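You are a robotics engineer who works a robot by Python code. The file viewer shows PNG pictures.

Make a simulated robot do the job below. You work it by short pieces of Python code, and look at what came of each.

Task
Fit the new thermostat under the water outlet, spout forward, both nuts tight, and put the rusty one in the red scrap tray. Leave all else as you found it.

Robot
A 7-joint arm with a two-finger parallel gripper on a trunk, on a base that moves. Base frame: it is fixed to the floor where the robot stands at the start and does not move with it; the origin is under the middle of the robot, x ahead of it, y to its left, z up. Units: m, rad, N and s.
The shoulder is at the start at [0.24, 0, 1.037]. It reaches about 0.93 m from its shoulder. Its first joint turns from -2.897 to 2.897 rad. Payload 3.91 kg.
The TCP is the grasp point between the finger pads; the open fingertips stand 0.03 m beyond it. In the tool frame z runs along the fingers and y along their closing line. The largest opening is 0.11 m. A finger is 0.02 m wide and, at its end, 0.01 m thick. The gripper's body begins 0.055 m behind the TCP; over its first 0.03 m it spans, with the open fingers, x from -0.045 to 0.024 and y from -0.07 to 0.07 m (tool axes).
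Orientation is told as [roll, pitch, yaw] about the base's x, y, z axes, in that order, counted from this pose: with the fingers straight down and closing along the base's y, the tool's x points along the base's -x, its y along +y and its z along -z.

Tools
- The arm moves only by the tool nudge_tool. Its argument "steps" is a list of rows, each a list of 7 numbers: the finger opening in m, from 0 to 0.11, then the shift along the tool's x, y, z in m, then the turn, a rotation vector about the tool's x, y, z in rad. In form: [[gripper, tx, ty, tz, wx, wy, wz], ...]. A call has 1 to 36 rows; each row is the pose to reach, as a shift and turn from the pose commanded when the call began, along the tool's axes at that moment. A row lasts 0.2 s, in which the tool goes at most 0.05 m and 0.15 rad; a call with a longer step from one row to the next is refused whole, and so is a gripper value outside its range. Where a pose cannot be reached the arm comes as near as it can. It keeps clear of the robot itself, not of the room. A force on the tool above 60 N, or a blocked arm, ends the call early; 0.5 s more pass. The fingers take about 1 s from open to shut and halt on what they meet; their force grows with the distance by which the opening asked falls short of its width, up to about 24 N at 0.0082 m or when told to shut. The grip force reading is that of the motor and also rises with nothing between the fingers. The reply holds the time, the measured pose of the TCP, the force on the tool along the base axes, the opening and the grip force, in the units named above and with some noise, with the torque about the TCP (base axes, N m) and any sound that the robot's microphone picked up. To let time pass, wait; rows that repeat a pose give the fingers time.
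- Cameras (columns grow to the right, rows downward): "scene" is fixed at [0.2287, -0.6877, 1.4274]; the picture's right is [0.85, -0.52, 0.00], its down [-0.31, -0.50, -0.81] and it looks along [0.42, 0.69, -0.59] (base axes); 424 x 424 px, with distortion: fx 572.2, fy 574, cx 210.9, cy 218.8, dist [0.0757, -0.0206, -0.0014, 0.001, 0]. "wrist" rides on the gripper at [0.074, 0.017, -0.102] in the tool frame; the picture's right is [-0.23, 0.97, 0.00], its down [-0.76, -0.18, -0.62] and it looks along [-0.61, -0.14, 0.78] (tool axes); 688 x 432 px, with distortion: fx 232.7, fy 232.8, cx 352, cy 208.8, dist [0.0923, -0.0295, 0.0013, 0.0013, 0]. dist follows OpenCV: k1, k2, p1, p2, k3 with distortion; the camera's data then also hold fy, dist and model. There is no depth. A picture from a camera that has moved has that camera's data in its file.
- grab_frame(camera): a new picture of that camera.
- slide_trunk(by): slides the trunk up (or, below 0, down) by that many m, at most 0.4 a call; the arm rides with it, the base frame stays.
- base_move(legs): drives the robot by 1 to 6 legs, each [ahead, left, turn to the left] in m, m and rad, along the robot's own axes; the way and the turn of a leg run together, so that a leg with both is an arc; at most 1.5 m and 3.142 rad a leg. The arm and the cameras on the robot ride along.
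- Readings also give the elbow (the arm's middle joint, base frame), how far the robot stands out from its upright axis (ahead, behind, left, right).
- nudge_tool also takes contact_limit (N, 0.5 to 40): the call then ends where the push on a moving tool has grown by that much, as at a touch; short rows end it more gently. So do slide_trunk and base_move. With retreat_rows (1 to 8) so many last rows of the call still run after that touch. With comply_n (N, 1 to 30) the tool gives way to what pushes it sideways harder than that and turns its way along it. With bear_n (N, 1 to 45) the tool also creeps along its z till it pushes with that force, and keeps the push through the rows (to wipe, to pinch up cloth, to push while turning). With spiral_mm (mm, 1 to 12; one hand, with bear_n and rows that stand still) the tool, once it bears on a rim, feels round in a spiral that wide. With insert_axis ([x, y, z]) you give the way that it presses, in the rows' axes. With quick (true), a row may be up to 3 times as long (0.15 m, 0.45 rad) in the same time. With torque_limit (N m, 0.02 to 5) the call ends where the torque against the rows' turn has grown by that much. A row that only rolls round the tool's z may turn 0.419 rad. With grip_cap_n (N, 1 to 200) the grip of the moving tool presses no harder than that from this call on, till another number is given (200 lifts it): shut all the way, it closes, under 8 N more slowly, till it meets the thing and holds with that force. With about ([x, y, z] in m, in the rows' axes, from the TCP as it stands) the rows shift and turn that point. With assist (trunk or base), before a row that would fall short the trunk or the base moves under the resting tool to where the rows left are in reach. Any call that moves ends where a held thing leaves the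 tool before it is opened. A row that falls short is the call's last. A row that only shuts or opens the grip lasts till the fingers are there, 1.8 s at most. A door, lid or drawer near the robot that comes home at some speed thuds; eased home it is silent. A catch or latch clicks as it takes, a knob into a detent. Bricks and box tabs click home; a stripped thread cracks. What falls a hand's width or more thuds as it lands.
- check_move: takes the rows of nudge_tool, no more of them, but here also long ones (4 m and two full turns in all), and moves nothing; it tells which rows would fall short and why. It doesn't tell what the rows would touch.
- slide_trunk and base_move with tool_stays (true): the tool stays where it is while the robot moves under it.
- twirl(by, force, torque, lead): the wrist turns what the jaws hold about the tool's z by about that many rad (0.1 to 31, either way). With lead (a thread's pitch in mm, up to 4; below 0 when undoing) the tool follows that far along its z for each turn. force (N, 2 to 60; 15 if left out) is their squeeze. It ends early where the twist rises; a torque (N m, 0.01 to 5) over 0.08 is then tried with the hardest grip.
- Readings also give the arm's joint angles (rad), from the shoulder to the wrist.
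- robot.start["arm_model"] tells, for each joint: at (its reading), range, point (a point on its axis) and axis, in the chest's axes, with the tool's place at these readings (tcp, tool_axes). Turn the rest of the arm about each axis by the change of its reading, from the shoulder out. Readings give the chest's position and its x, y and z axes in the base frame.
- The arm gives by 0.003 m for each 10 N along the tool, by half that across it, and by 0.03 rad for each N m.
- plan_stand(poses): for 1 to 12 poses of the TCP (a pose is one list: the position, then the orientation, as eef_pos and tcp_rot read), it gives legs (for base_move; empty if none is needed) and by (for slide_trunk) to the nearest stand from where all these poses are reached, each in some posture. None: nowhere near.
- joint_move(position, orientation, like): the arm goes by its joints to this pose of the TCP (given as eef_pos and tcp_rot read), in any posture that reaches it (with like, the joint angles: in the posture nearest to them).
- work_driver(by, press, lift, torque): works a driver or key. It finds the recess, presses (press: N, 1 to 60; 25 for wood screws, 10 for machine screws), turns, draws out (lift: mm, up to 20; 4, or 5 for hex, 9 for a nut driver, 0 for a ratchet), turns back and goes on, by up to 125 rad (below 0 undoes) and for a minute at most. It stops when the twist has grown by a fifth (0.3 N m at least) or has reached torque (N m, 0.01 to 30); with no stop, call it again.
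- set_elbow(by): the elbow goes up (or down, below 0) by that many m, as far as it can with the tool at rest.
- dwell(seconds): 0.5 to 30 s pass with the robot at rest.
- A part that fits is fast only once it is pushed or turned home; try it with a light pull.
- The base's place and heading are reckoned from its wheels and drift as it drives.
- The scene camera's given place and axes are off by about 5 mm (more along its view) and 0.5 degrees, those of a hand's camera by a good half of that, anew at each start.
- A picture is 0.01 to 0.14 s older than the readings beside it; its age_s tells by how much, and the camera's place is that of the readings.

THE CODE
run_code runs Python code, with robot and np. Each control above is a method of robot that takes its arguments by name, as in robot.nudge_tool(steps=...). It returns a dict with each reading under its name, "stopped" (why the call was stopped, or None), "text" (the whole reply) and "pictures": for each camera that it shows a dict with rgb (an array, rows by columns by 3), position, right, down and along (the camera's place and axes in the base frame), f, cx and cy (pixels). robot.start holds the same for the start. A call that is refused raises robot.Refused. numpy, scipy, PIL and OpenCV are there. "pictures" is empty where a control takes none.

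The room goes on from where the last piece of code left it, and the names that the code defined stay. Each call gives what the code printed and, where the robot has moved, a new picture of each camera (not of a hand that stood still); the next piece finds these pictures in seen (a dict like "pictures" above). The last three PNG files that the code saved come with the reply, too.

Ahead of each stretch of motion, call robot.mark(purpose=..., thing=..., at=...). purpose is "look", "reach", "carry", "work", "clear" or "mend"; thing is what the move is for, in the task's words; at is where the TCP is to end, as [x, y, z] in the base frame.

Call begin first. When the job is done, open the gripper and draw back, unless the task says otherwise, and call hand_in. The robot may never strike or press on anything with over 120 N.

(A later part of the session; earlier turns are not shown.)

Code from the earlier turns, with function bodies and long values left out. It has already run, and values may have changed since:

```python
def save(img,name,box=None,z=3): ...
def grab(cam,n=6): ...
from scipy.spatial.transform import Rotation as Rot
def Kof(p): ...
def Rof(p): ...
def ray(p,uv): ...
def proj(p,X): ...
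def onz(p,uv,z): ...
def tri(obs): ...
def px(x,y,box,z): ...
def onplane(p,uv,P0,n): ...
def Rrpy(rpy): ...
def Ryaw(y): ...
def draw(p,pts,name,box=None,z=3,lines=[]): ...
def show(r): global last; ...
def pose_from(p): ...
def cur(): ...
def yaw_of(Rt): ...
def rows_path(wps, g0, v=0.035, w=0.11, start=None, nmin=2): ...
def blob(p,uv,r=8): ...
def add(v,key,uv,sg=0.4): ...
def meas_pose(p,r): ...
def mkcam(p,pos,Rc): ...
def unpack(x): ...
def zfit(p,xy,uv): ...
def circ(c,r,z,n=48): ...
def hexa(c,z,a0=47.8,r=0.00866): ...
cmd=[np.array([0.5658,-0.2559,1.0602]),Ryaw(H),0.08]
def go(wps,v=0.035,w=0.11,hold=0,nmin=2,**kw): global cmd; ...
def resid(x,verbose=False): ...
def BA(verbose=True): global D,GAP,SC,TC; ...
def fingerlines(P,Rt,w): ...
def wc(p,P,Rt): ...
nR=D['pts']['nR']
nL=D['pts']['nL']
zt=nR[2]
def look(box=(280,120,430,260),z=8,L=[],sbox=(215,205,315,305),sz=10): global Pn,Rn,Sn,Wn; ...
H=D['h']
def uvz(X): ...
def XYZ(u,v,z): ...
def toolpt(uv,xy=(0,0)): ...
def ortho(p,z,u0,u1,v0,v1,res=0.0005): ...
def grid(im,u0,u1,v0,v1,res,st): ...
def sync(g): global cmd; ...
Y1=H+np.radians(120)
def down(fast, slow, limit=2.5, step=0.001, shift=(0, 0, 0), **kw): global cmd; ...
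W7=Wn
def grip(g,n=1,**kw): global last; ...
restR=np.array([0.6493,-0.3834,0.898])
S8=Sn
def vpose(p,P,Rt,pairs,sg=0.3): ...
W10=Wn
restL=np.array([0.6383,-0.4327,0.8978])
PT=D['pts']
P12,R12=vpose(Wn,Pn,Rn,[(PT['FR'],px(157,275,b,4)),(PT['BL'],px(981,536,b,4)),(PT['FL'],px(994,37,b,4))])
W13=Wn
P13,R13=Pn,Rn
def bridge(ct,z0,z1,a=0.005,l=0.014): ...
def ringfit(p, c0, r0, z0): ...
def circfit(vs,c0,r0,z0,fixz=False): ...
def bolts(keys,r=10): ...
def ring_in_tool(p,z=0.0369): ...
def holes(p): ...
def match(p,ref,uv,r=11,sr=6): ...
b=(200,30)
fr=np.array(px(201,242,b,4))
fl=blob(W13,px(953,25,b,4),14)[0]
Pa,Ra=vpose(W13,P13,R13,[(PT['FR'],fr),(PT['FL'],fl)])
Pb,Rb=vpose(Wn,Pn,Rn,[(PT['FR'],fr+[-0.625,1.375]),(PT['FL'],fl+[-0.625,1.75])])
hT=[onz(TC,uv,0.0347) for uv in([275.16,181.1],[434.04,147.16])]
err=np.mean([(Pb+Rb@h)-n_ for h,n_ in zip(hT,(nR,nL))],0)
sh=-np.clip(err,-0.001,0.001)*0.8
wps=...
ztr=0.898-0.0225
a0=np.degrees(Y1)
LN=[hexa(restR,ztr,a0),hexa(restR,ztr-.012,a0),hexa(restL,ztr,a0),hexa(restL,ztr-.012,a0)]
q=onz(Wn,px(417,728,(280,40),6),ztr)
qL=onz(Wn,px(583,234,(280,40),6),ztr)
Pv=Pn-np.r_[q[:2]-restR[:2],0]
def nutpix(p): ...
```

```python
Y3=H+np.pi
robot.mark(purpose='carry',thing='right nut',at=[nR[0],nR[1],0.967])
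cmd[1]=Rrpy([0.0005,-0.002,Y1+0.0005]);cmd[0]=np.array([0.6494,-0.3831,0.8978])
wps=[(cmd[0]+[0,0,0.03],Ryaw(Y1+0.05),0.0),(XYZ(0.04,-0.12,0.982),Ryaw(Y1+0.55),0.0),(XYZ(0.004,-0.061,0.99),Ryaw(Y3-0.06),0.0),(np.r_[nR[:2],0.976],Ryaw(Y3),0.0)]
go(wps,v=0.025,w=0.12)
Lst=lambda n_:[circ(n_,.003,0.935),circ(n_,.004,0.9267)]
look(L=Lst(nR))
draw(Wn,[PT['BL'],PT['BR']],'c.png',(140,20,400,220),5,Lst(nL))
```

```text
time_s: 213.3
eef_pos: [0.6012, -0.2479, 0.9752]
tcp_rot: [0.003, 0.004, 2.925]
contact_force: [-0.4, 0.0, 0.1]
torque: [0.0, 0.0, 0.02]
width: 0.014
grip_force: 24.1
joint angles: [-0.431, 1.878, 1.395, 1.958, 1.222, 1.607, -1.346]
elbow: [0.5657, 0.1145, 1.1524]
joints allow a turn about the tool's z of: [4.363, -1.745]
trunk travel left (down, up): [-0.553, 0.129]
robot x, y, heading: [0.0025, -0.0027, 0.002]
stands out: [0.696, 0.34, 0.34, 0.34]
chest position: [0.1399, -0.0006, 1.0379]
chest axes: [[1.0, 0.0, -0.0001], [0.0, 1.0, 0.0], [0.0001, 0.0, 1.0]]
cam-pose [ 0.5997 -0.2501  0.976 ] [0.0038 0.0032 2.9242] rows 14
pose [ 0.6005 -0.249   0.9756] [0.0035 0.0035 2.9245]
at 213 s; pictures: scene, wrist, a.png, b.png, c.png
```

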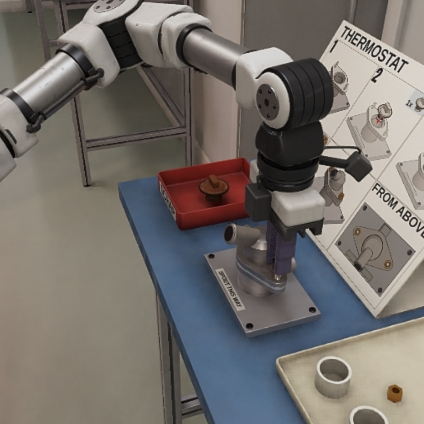

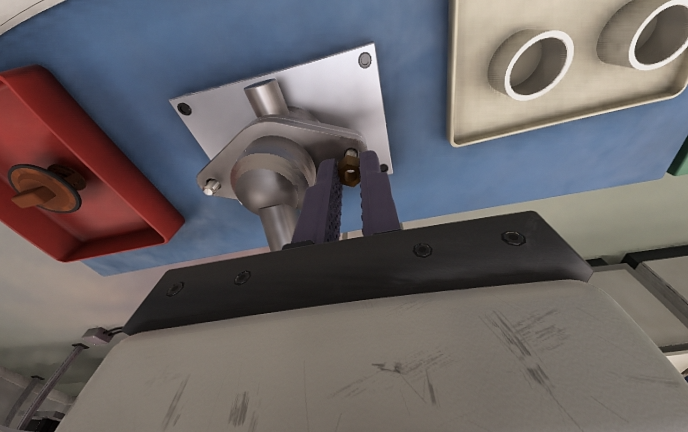

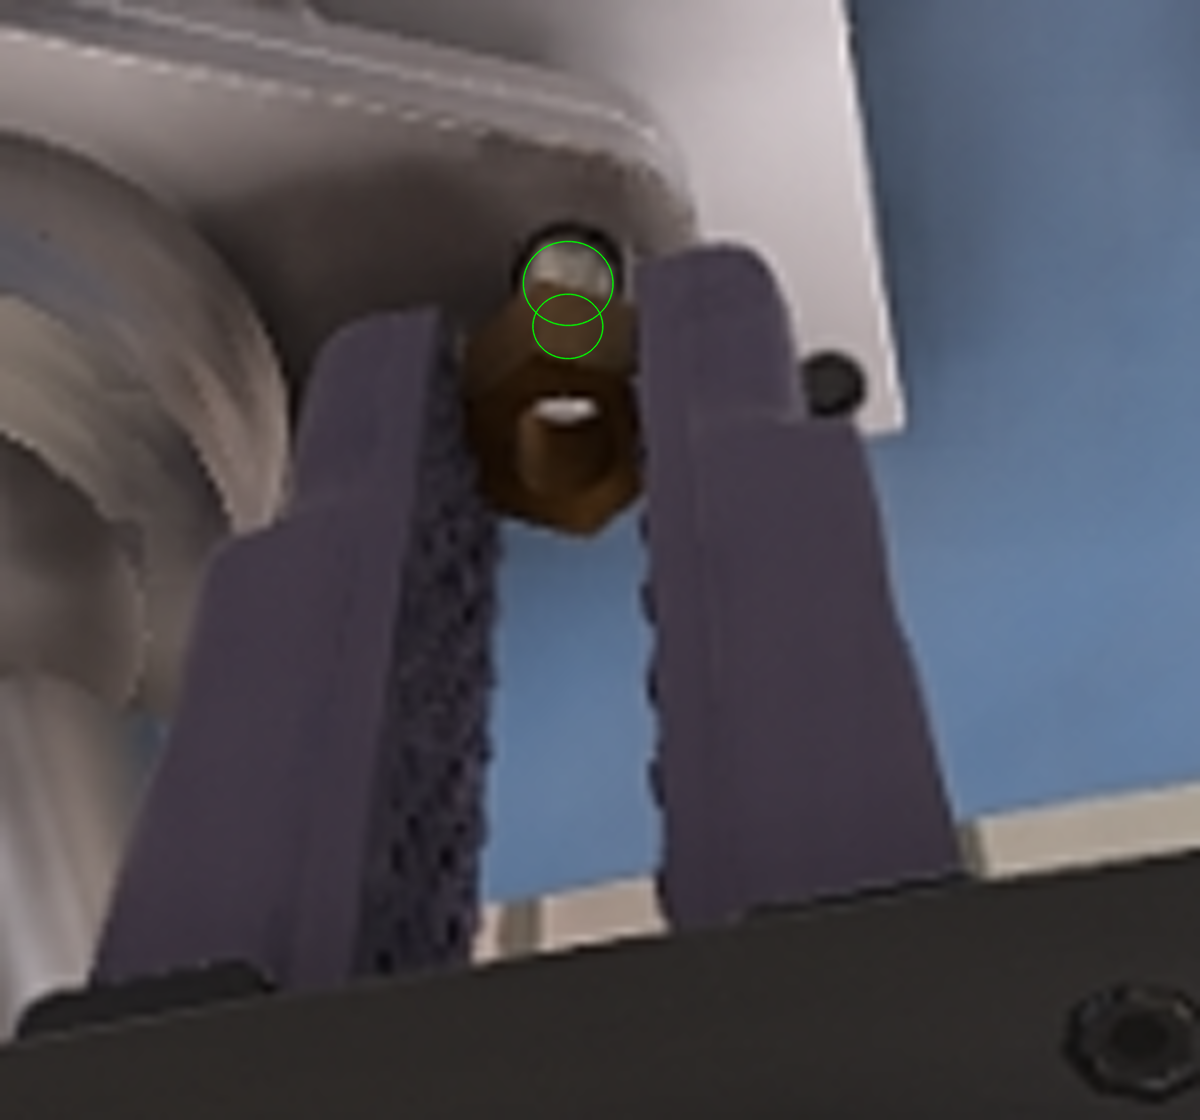

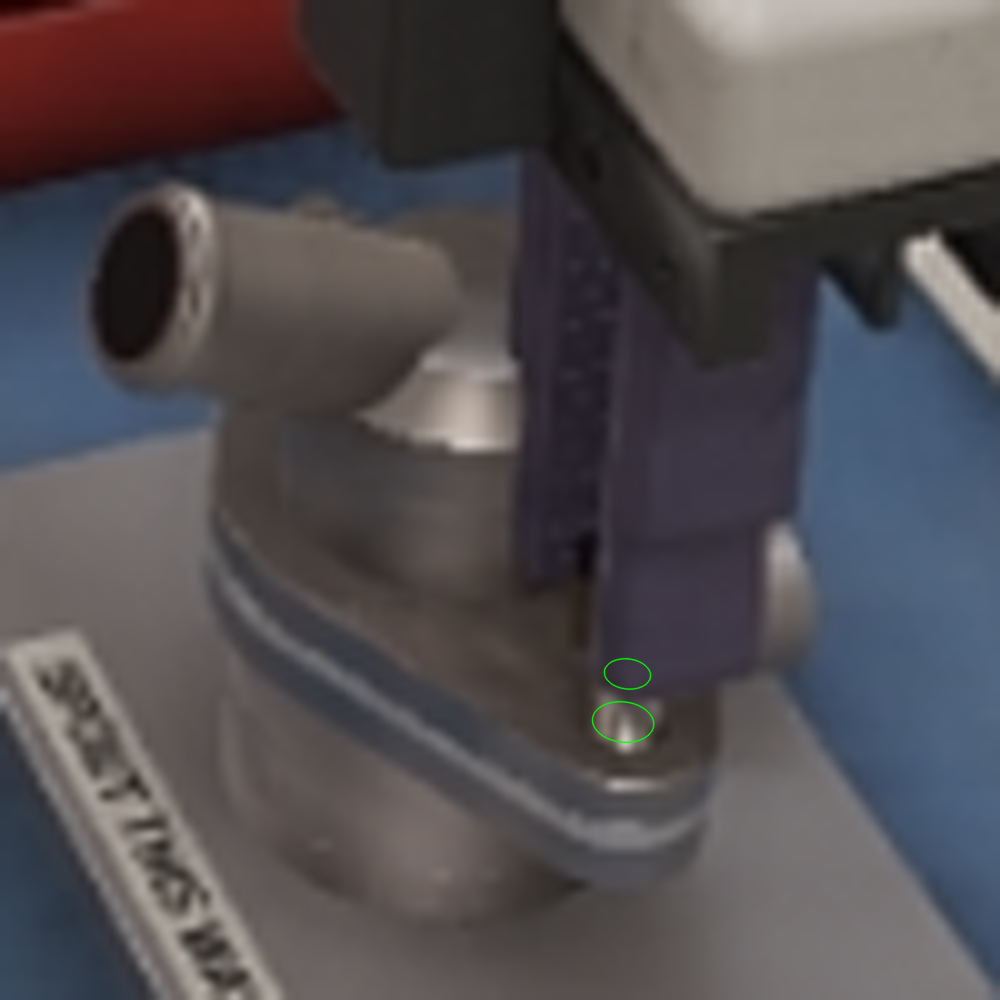

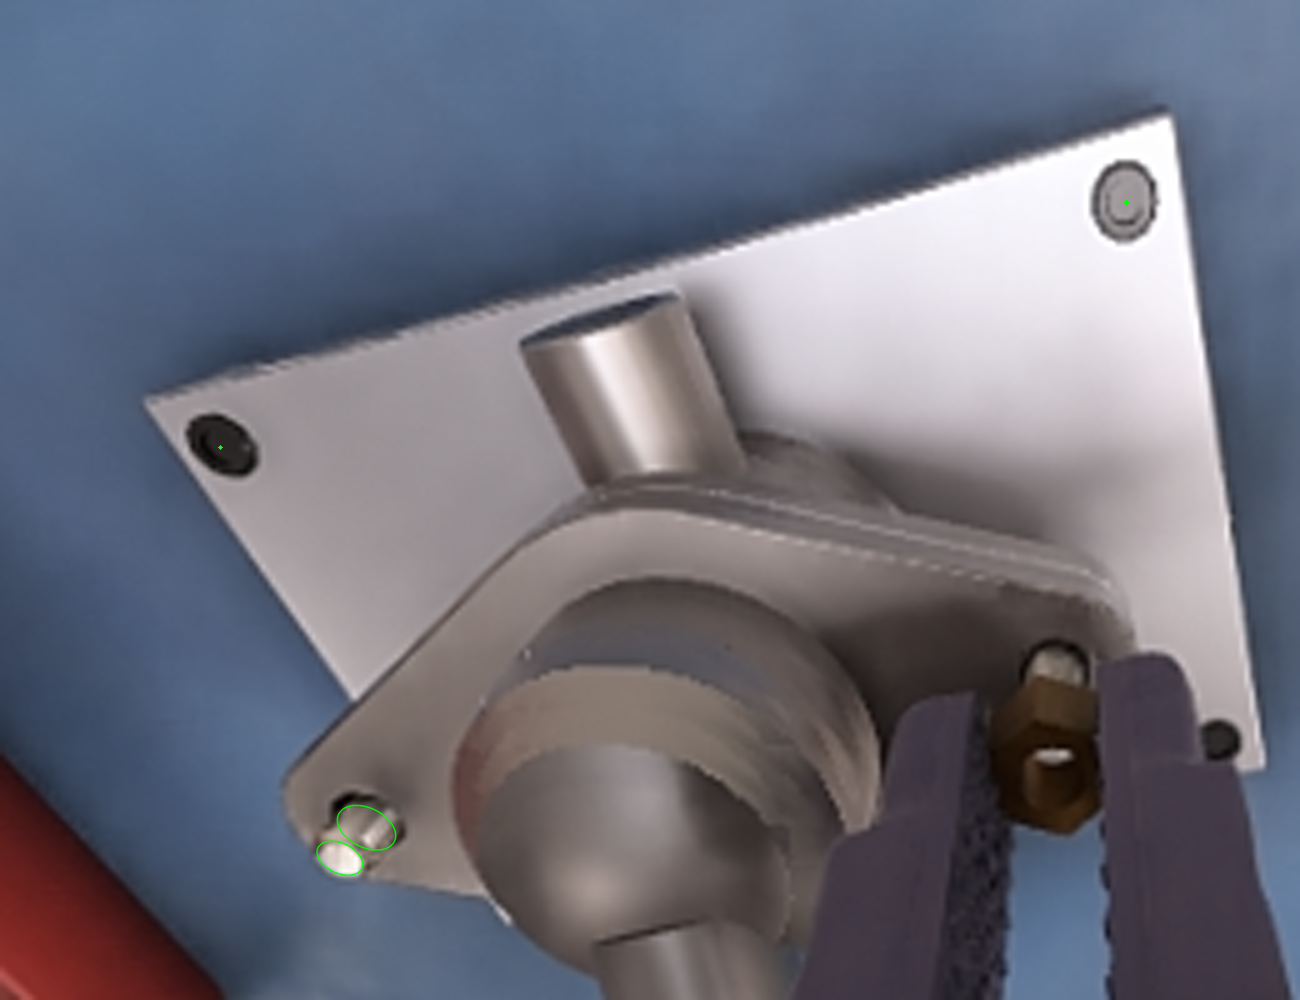

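```python
b=(140,20)
Pv,Rv=vpose(Wn,Pn,Rn,[(PT['BL'],px(222,445,b,5)),(PT['BR'],px(1125,200,b,5)),(PT['FR'],px(831,384,(280,120),8))])
nb=np.array([-0.0004,-0.0002,0.0345])
print('nut bottom - stud',Pv+Rv@nb-nR,yaw_of(Rv))
cmd[0]=0.3*cmd[0]+0.7*Pv;cmd[1]=Rrpy([0.003,0.003,2.925])
Rt_=Ryaw(Y3);tp=np.r_[nR[:2],0]-Rt_@np.r_[nb[:2],0]
def seat(tp,Rt_,z0,z1,limit=3,step=0.0008):
    global cmd
    rv=list(map(float,Rot.from_matrix(cmd[1].T@Rt_).as_rotvec()))
    rows=[[cmd[2]]+list(map(float,cmd[1].T@(np.r_[tp[:2],z]-cmd[0])))+rv for z in np.arange(z0,z1,-step)]
    r=robot.nudge_tool(steps=rows,contact_limit=limit);show(r)
    P,Rt=meas_pose(robot.grab_frame(camera='wrist')['pictures']['wrist'],r)
    cmd=[np.r_[tp[:2],P[2]],Rt_,cmd[2]]
seat(tp,Rt_,0.9725,0.962)
look(L=Lst(nR))
```

```text
vpose [ 0.6003 -0.2489  0.9761] res [-0.03  0.05  0.23 -0.13 -0.27  0.21]
nut bottom - stud [-0.0011  0.0008  0.0029] [0.0034 0.0034 2.9241]
time_s: 216.5
eef_pos: [0.5999, -0.2489, 0.9634]
tcp_rot: [0.002, 0.003, 2.923]
contact_force: [0.3, 0.6, -1.4]
torque: [0.02, 0.0, -0.03]
width: 0.014
grip_force: 23.7
joint angles: [-0.429, 1.868, 1.414, 1.969, 1.239, 1.593, -1.349]
elbow: [0.5662, 0.1146, 1.1487]
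joints allow a turn about the tool's z of: [4.363, -1.745]
trunk travel left (down, up): [-0.553, 0.129]
robot x, y, heading: [0.0025, -0.0027, 0.002]
stands out: [0.696, 0.34, 0.34, 0.34]
chest position: [0.1398, -0.0006, 1.0379]
chest axes: [[1.0, 0.0, 0.0], [0.0, 1.0, 0.0], [0.0, 0.0, 1.0]]
stopped in row 13: the force on the tool changed by as much as was asked; the commanded pose now lies on the row's line, as far along as the tool got
pose [ 0.6    -0.2492  0.9643] [0.0018 0.0024 2.9232]
at 216 s; pictures: scene, wrist, a.png, b.png
```

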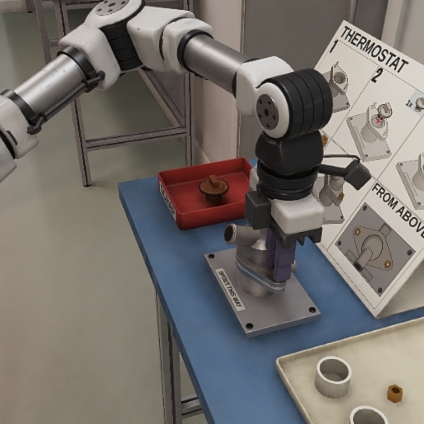

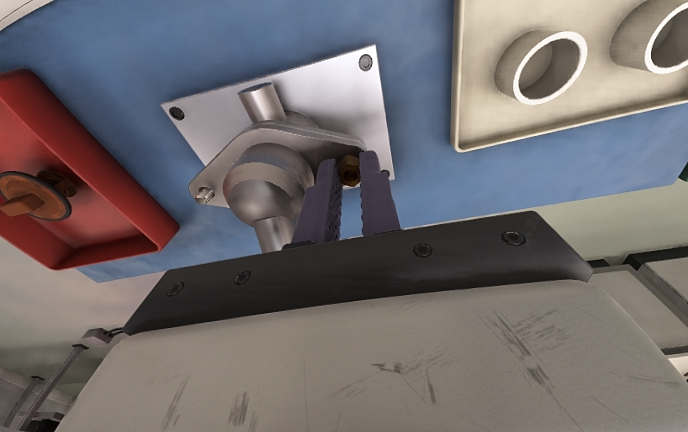

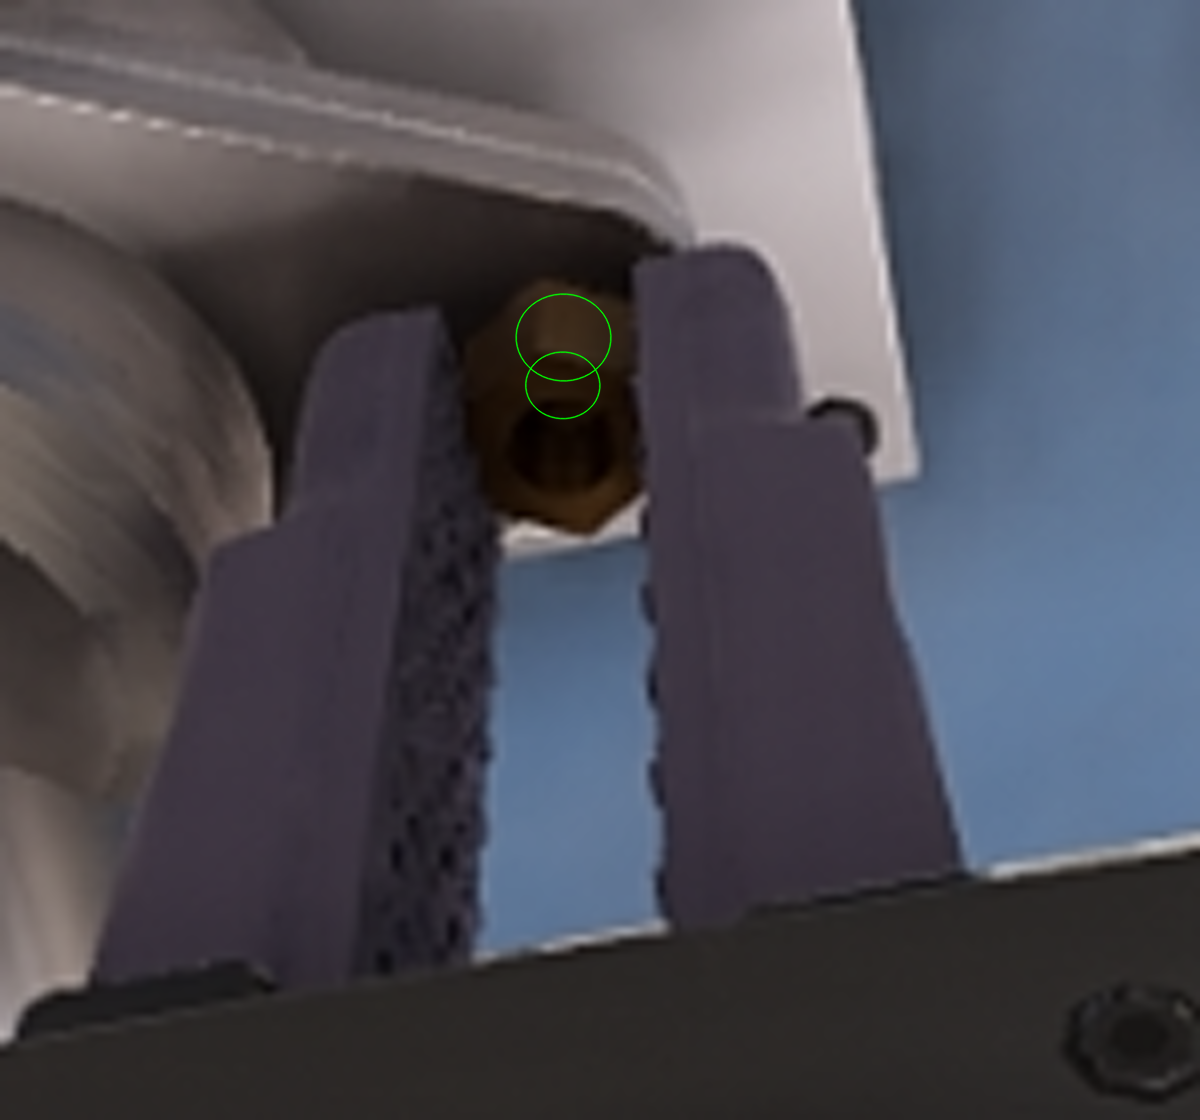

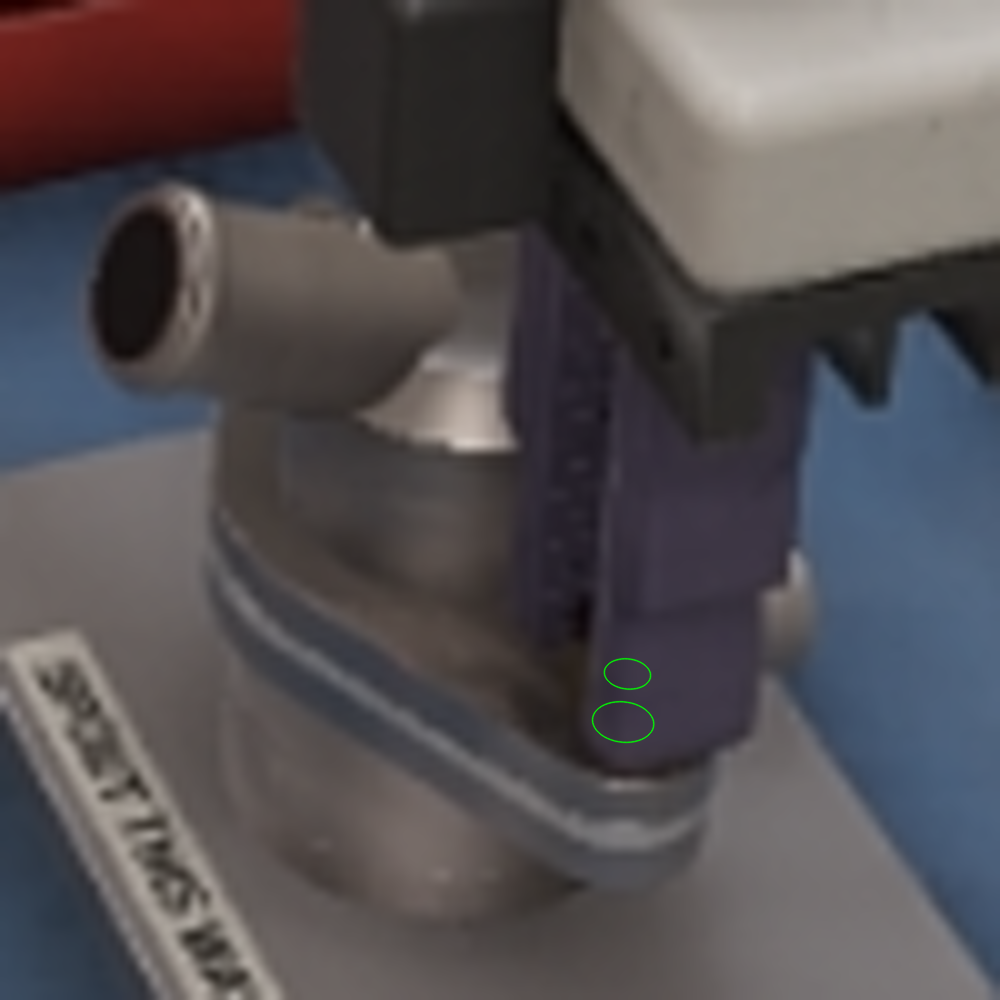

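```python
robot.mark(purpose='work',thing='right nut',at=[nR[0],nR[1],0.960])
r=robot.twirl(by=31,force=15,torque=0.5,lead=1.25); show(r)
look(L=[circ(nR,.0042,zt),circ(nR,.00866,zt)])
```

```text
time_s: 281.6
eef_pos: [0.6025, -0.2492, 0.9597]
tcp_rot: [0.003, -0.003, 1.399]
contact_force: [-0.4, -0.1, 0.1]
mean force: [-0.28, -0.29, 0.14]
torque: [0.02, 0.0, 0.0]
width: 0.0236
grip_force: 0.0
joint angles: [-0.436, 1.951, 1.482, 1.967, 1.183, 1.508, 0.209]
elbow: [0.5565, 0.1062, 1.1765]
trunk travel left (down, up): [-0.553, 0.129]
robot x, y, heading: [0.0025, -0.0027, 0.002]
stands out: [0.661, 0.34, 0.34, 0.346]
chest position: [0.1398, -0.0006, 1.038]
chest axes: [[1.0, 0.0, 0.0], [0.0, 1.0, 0.0], [0.0, 0.0, 1.0]]
fingers rolled: 26.459
strokes: 11
stopped: it turns too hard, or the strokes slip, at about 0.28 N m
pose [ 0.6013 -0.2491  0.96  ] [ 0.0035 -0.0038  1.3978]
at 282 s; pictures: scene, wrist, a.png, b.png
```

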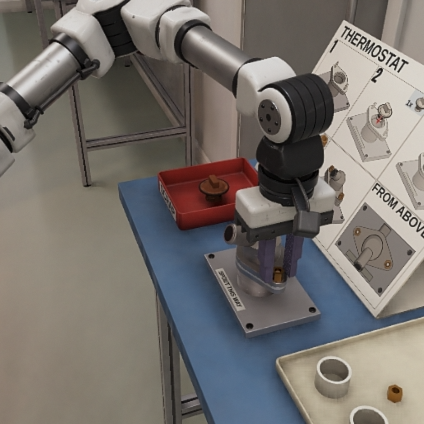

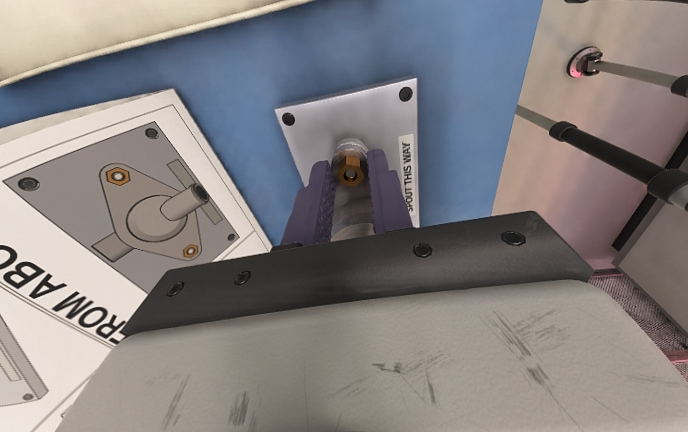

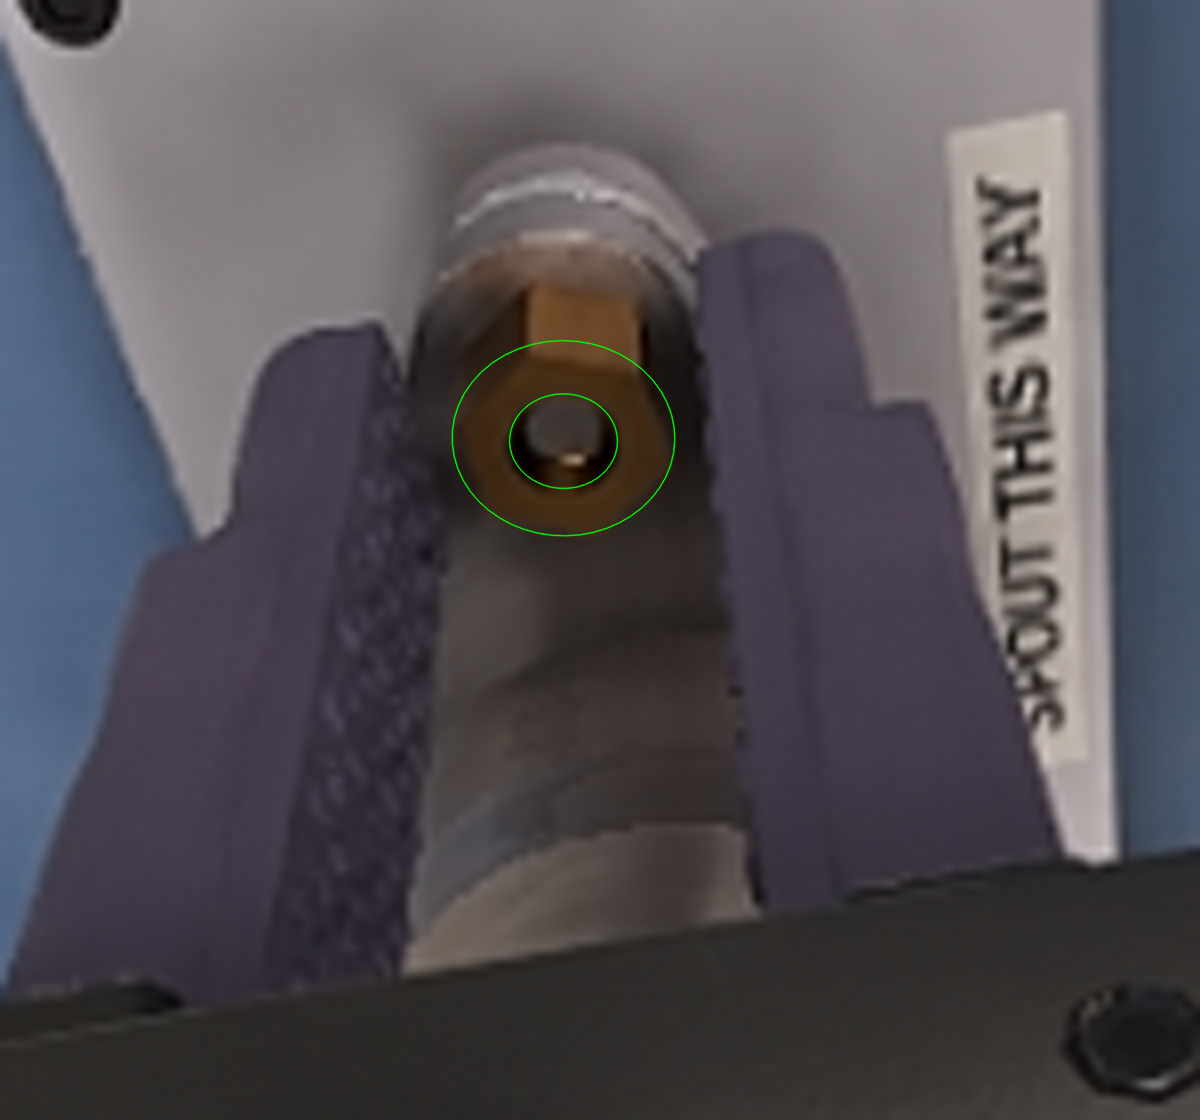

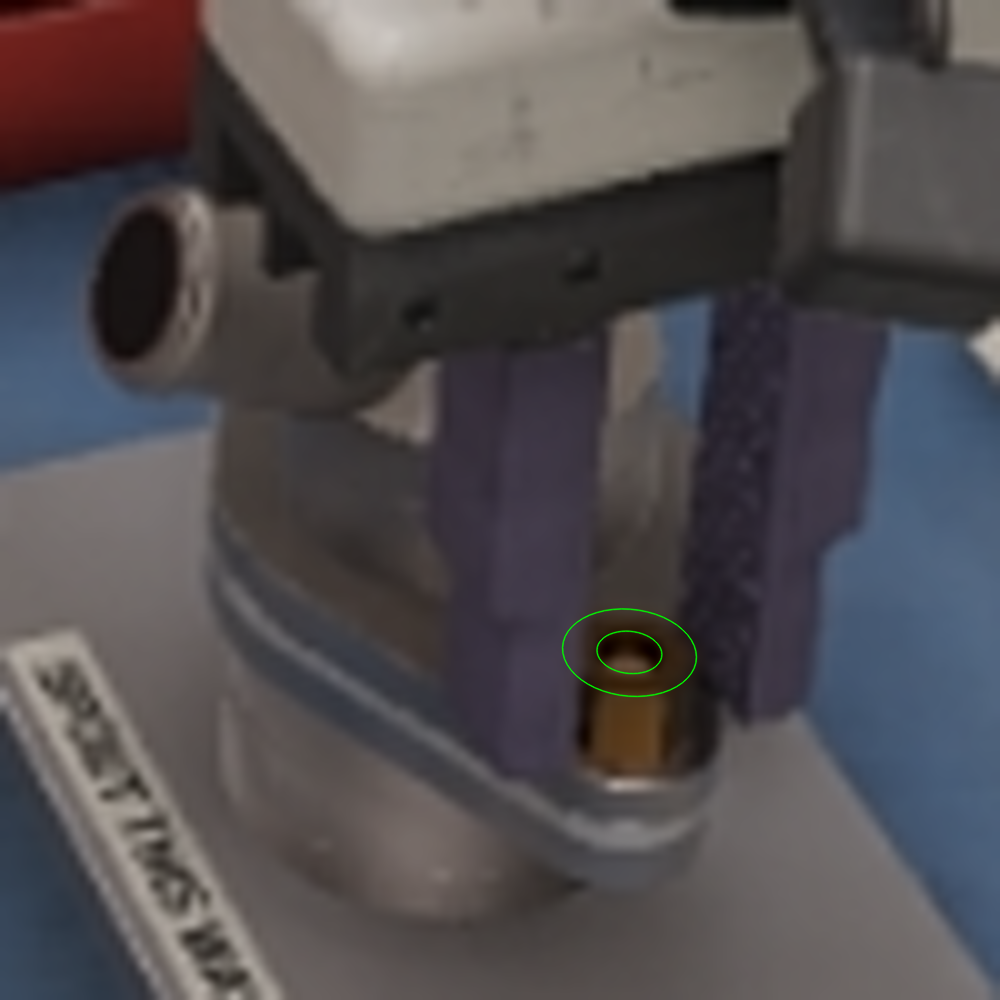

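```python
WRt=Wn;SRt=Sn
sync(0.024)
robot.mark(purpose='reach',thing='left nut',at=list(restL))
wps=[(cmd[0]+[0,0,0.022],cmd[1],0.024),(XYZ(0.03,-0.12,0.985),Ryaw(1.6),0.024),(XYZ(0.068,-0.212,0.955),Ryaw(Y1-0.03),0.024),(restL+[0,0,0.02],Ryaw(Y1),0.024)]
go(wps,v=0.028)
look(L=LN[2:])
```

```text
time_s: 284.4
eef_pos: [0.6398, -0.4328, 0.9166]
tcp_rot: [0.006, -0.001, 1.885]
contact_force: [0.1, -0.2, -0.6]
torque: [0.01, 0.05, -0.03]
width: 0.0236
grip_force: 0.0
joint angles: [0.117, 1.812, 1.639, 1.403, 1.318, 1.545, -0.251]
elbow: [0.5839, -0.0775, 1.1219]
joints allow a turn about the tool's z of: [3.142, -2.793]
trunk travel left (down, up): [-0.553, 0.129]
robot x, y, heading: [0.0025, -0.0027, 0.002]
stands out: [0.701, 0.34, 0.34, 0.533]
chest position: [0.1399, -0.0006, 1.0375]
chest axes: [[1.0, 0.0, -0.0001], [0.0, 1.0, 0.0], [0.0001, 0.0, 1.0]]
cam-pose [ 0.6381 -0.4336  0.9171] [ 0.0039 -0.0009  1.8843] rows 12
pose [ 0.639  -0.4332  0.9169] [ 0.0047 -0.0009  1.8846]
at 284 s; pictures: scene, wrist, a.png, b.png
```

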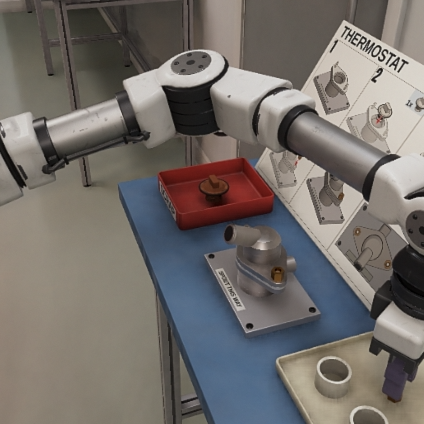

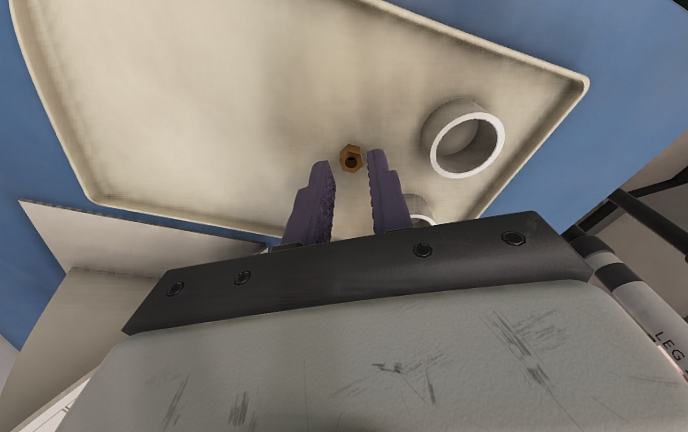

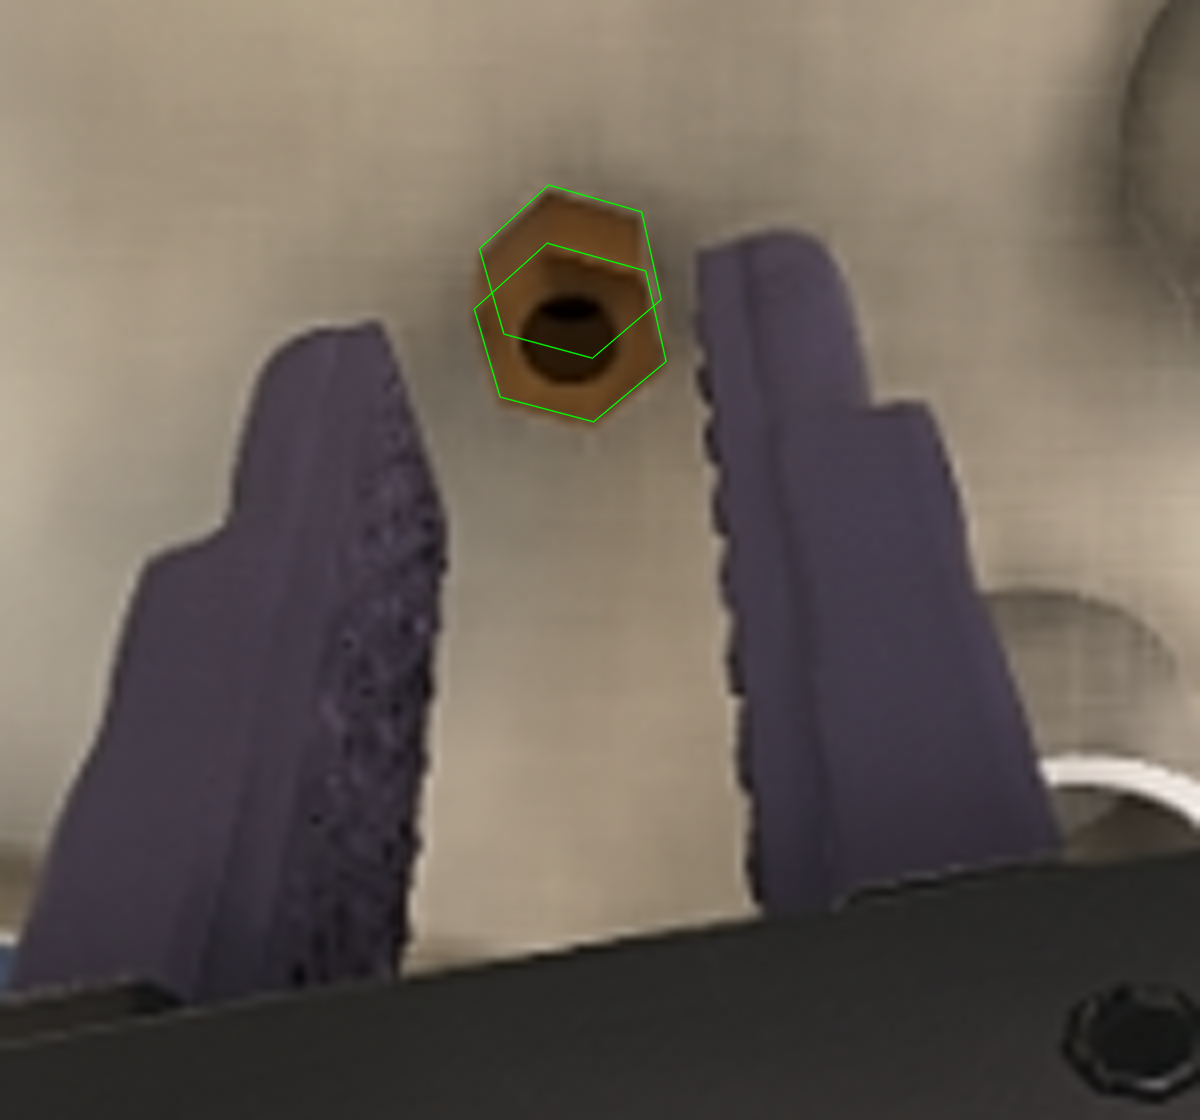

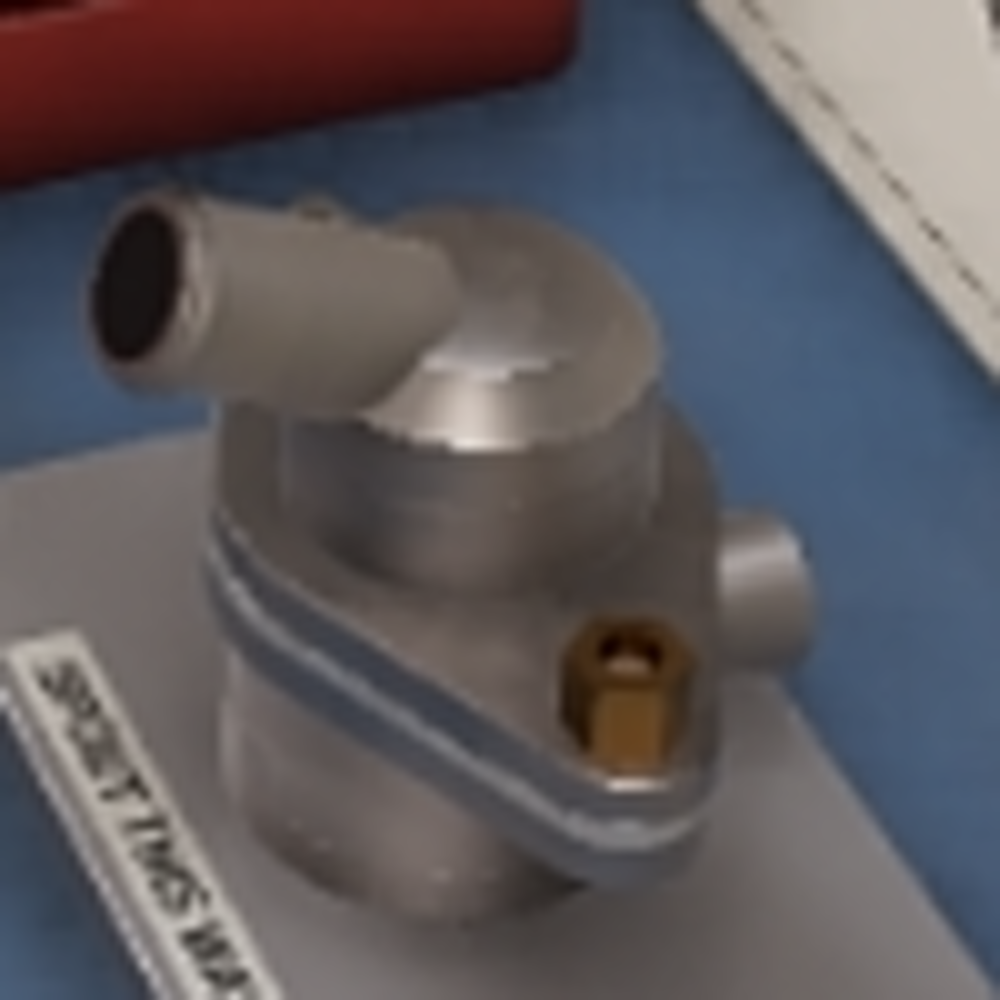

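```python
q=onz(Wn,px(570,339,(280,120),8),ztr);print(q,restL,Pn)
Pv=Pn-np.r_[q[:2]-restL[:2],0]
cmd[0]=0.4*cmd[0]+0.6*Pv;cmd[1]=Rrpy([0.0035,-0.0007,Y1+0.002])
go([(restL,Ryaw(Y1),0.021)],contact_limit=6)
r=grip(0.0,2)
Wg=grab('wrist');print(nutpix(Wg)); nb=onz(TC,nutpix(Wg)[0],0.0225);print(nb);nb[2]=0.0345
assert 0.0132<r['width']<0.0152 and np.linalg.norm(nb[:2])<0.002
robot.mark(purpose='carry',thing='left nut',at=[nL[0],nL[1],0.964])
wps=[(cmd[0]+[0,0,0.03],Ryaw(Y1+0.03),0.0),(XYZ(0.05,-0.11,1.002),Ryaw(Y1+0.45),0.0),(XYZ(0.014,0.025,1.018),Ryaw(Y3-0.12),0.0),(np.r_[nL[:2],0.998],Ryaw(Y3),0.0),(np.r_[nL[:2],0.976],Ryaw(Y3),0.0)]
go(wps,v=0.028,w=0.12)
look(L=Lst(nL))
draw(Wn,[PT['BL'],PT['BR'],PT['FL'],PT['FR']],'c.png',(285,0,565,200),5,Lst(nL)+[circ(nR,.0042,zt)])
```

```text
[ 0.6383 -0.4323  0.8755] [ 0.638  -0.4331  0.8978] [ 0.639  -0.4332  0.9169]
time_s: 285.6
eef_pos: [0.6389, -0.4317, 0.8982]
tcp_rot: [-0.003, -0.006, 1.886]
contact_force: [-0.2, -1.4, -0.4]
torque: [0.0, -0.02, 0.02]
width: 0.0204
grip_force: 0.0
joint angles: [0.117, 1.792, 1.662, 1.419, 1.339, 1.522, -0.264]
elbow: [0.5843, -0.0764, 1.1125]
joints allow a turn about the tool's z of: [3.142, -2.793]
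trunk travel left (down, up): [-0.553, 0.129]
robot x, y, heading: [0.0025, -0.0027, 0.002]
stands out: [0.699, 0.34, 0.34, 0.533]
chest position: [0.1398, -0.0006, 1.0375]
chest axes: [[1.0, 0.0, 0.0], [0.0, 1.0, 0.0], [0.0, 0.0, 1.0]]
cam-pose [ 0.6372 -0.4343  0.8984] [-0.0025 -0.0043  1.8851] rows 2
grip {'width': 0.0145, 'grip_force': 23.6, 'contact_force': [0.5, -0.3, -0.3], 'torque': [0.0, 0.02, 0.03], 'eef_pos': [0.6389, -0.4317, 0.8982], 'stopped': None}
(array([349.8777, 174.9212]), 11.607916831970215, 13.317267417907715)
[-0.0003 -0.0001  0.0225]
time_s: 290.6
eef_pos: [0.6235, -0.1426, 0.9764]
tcp_rot: [-0.005, 0.003, 2.933]
contact_force: [0.2, 0.9, 0.8]
torque: [0.05, -0.01, 0.01]
width: 0.0145
grip_force: 23.5
joint angles: [-0.728, 1.868, 1.351, 2.054, 1.21, 1.621, -1.159]
elbow: [0.5201, 0.2036, 1.1499]
joints allow a turn about the tool's z of: [4.189, -1.92]
trunk travel left (down, up): [-0.553, 0.129]
robot x, y, heading: [0.0025, -0.0027, 0.002]
stands out: [0.718, 0.34, 0.34, 0.34]
chest position: [0.1398, -0.0006, 1.0379]
chest axes: [[1.0, 0.0, 0.0001], [0.0, 1.0, 0.0], [-0.0001, 0.0, 1.0]]
cam-pose [ 0.6225 -0.1431  0.977 ] [-0.0048  0.0013  2.9304] rows 18
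pose [ 0.623  -0.1429  0.9767] [-0.0049  0.002   2.9315]
at 291 s; pictures: scene, wrist, a.png, b.png, c.png
```

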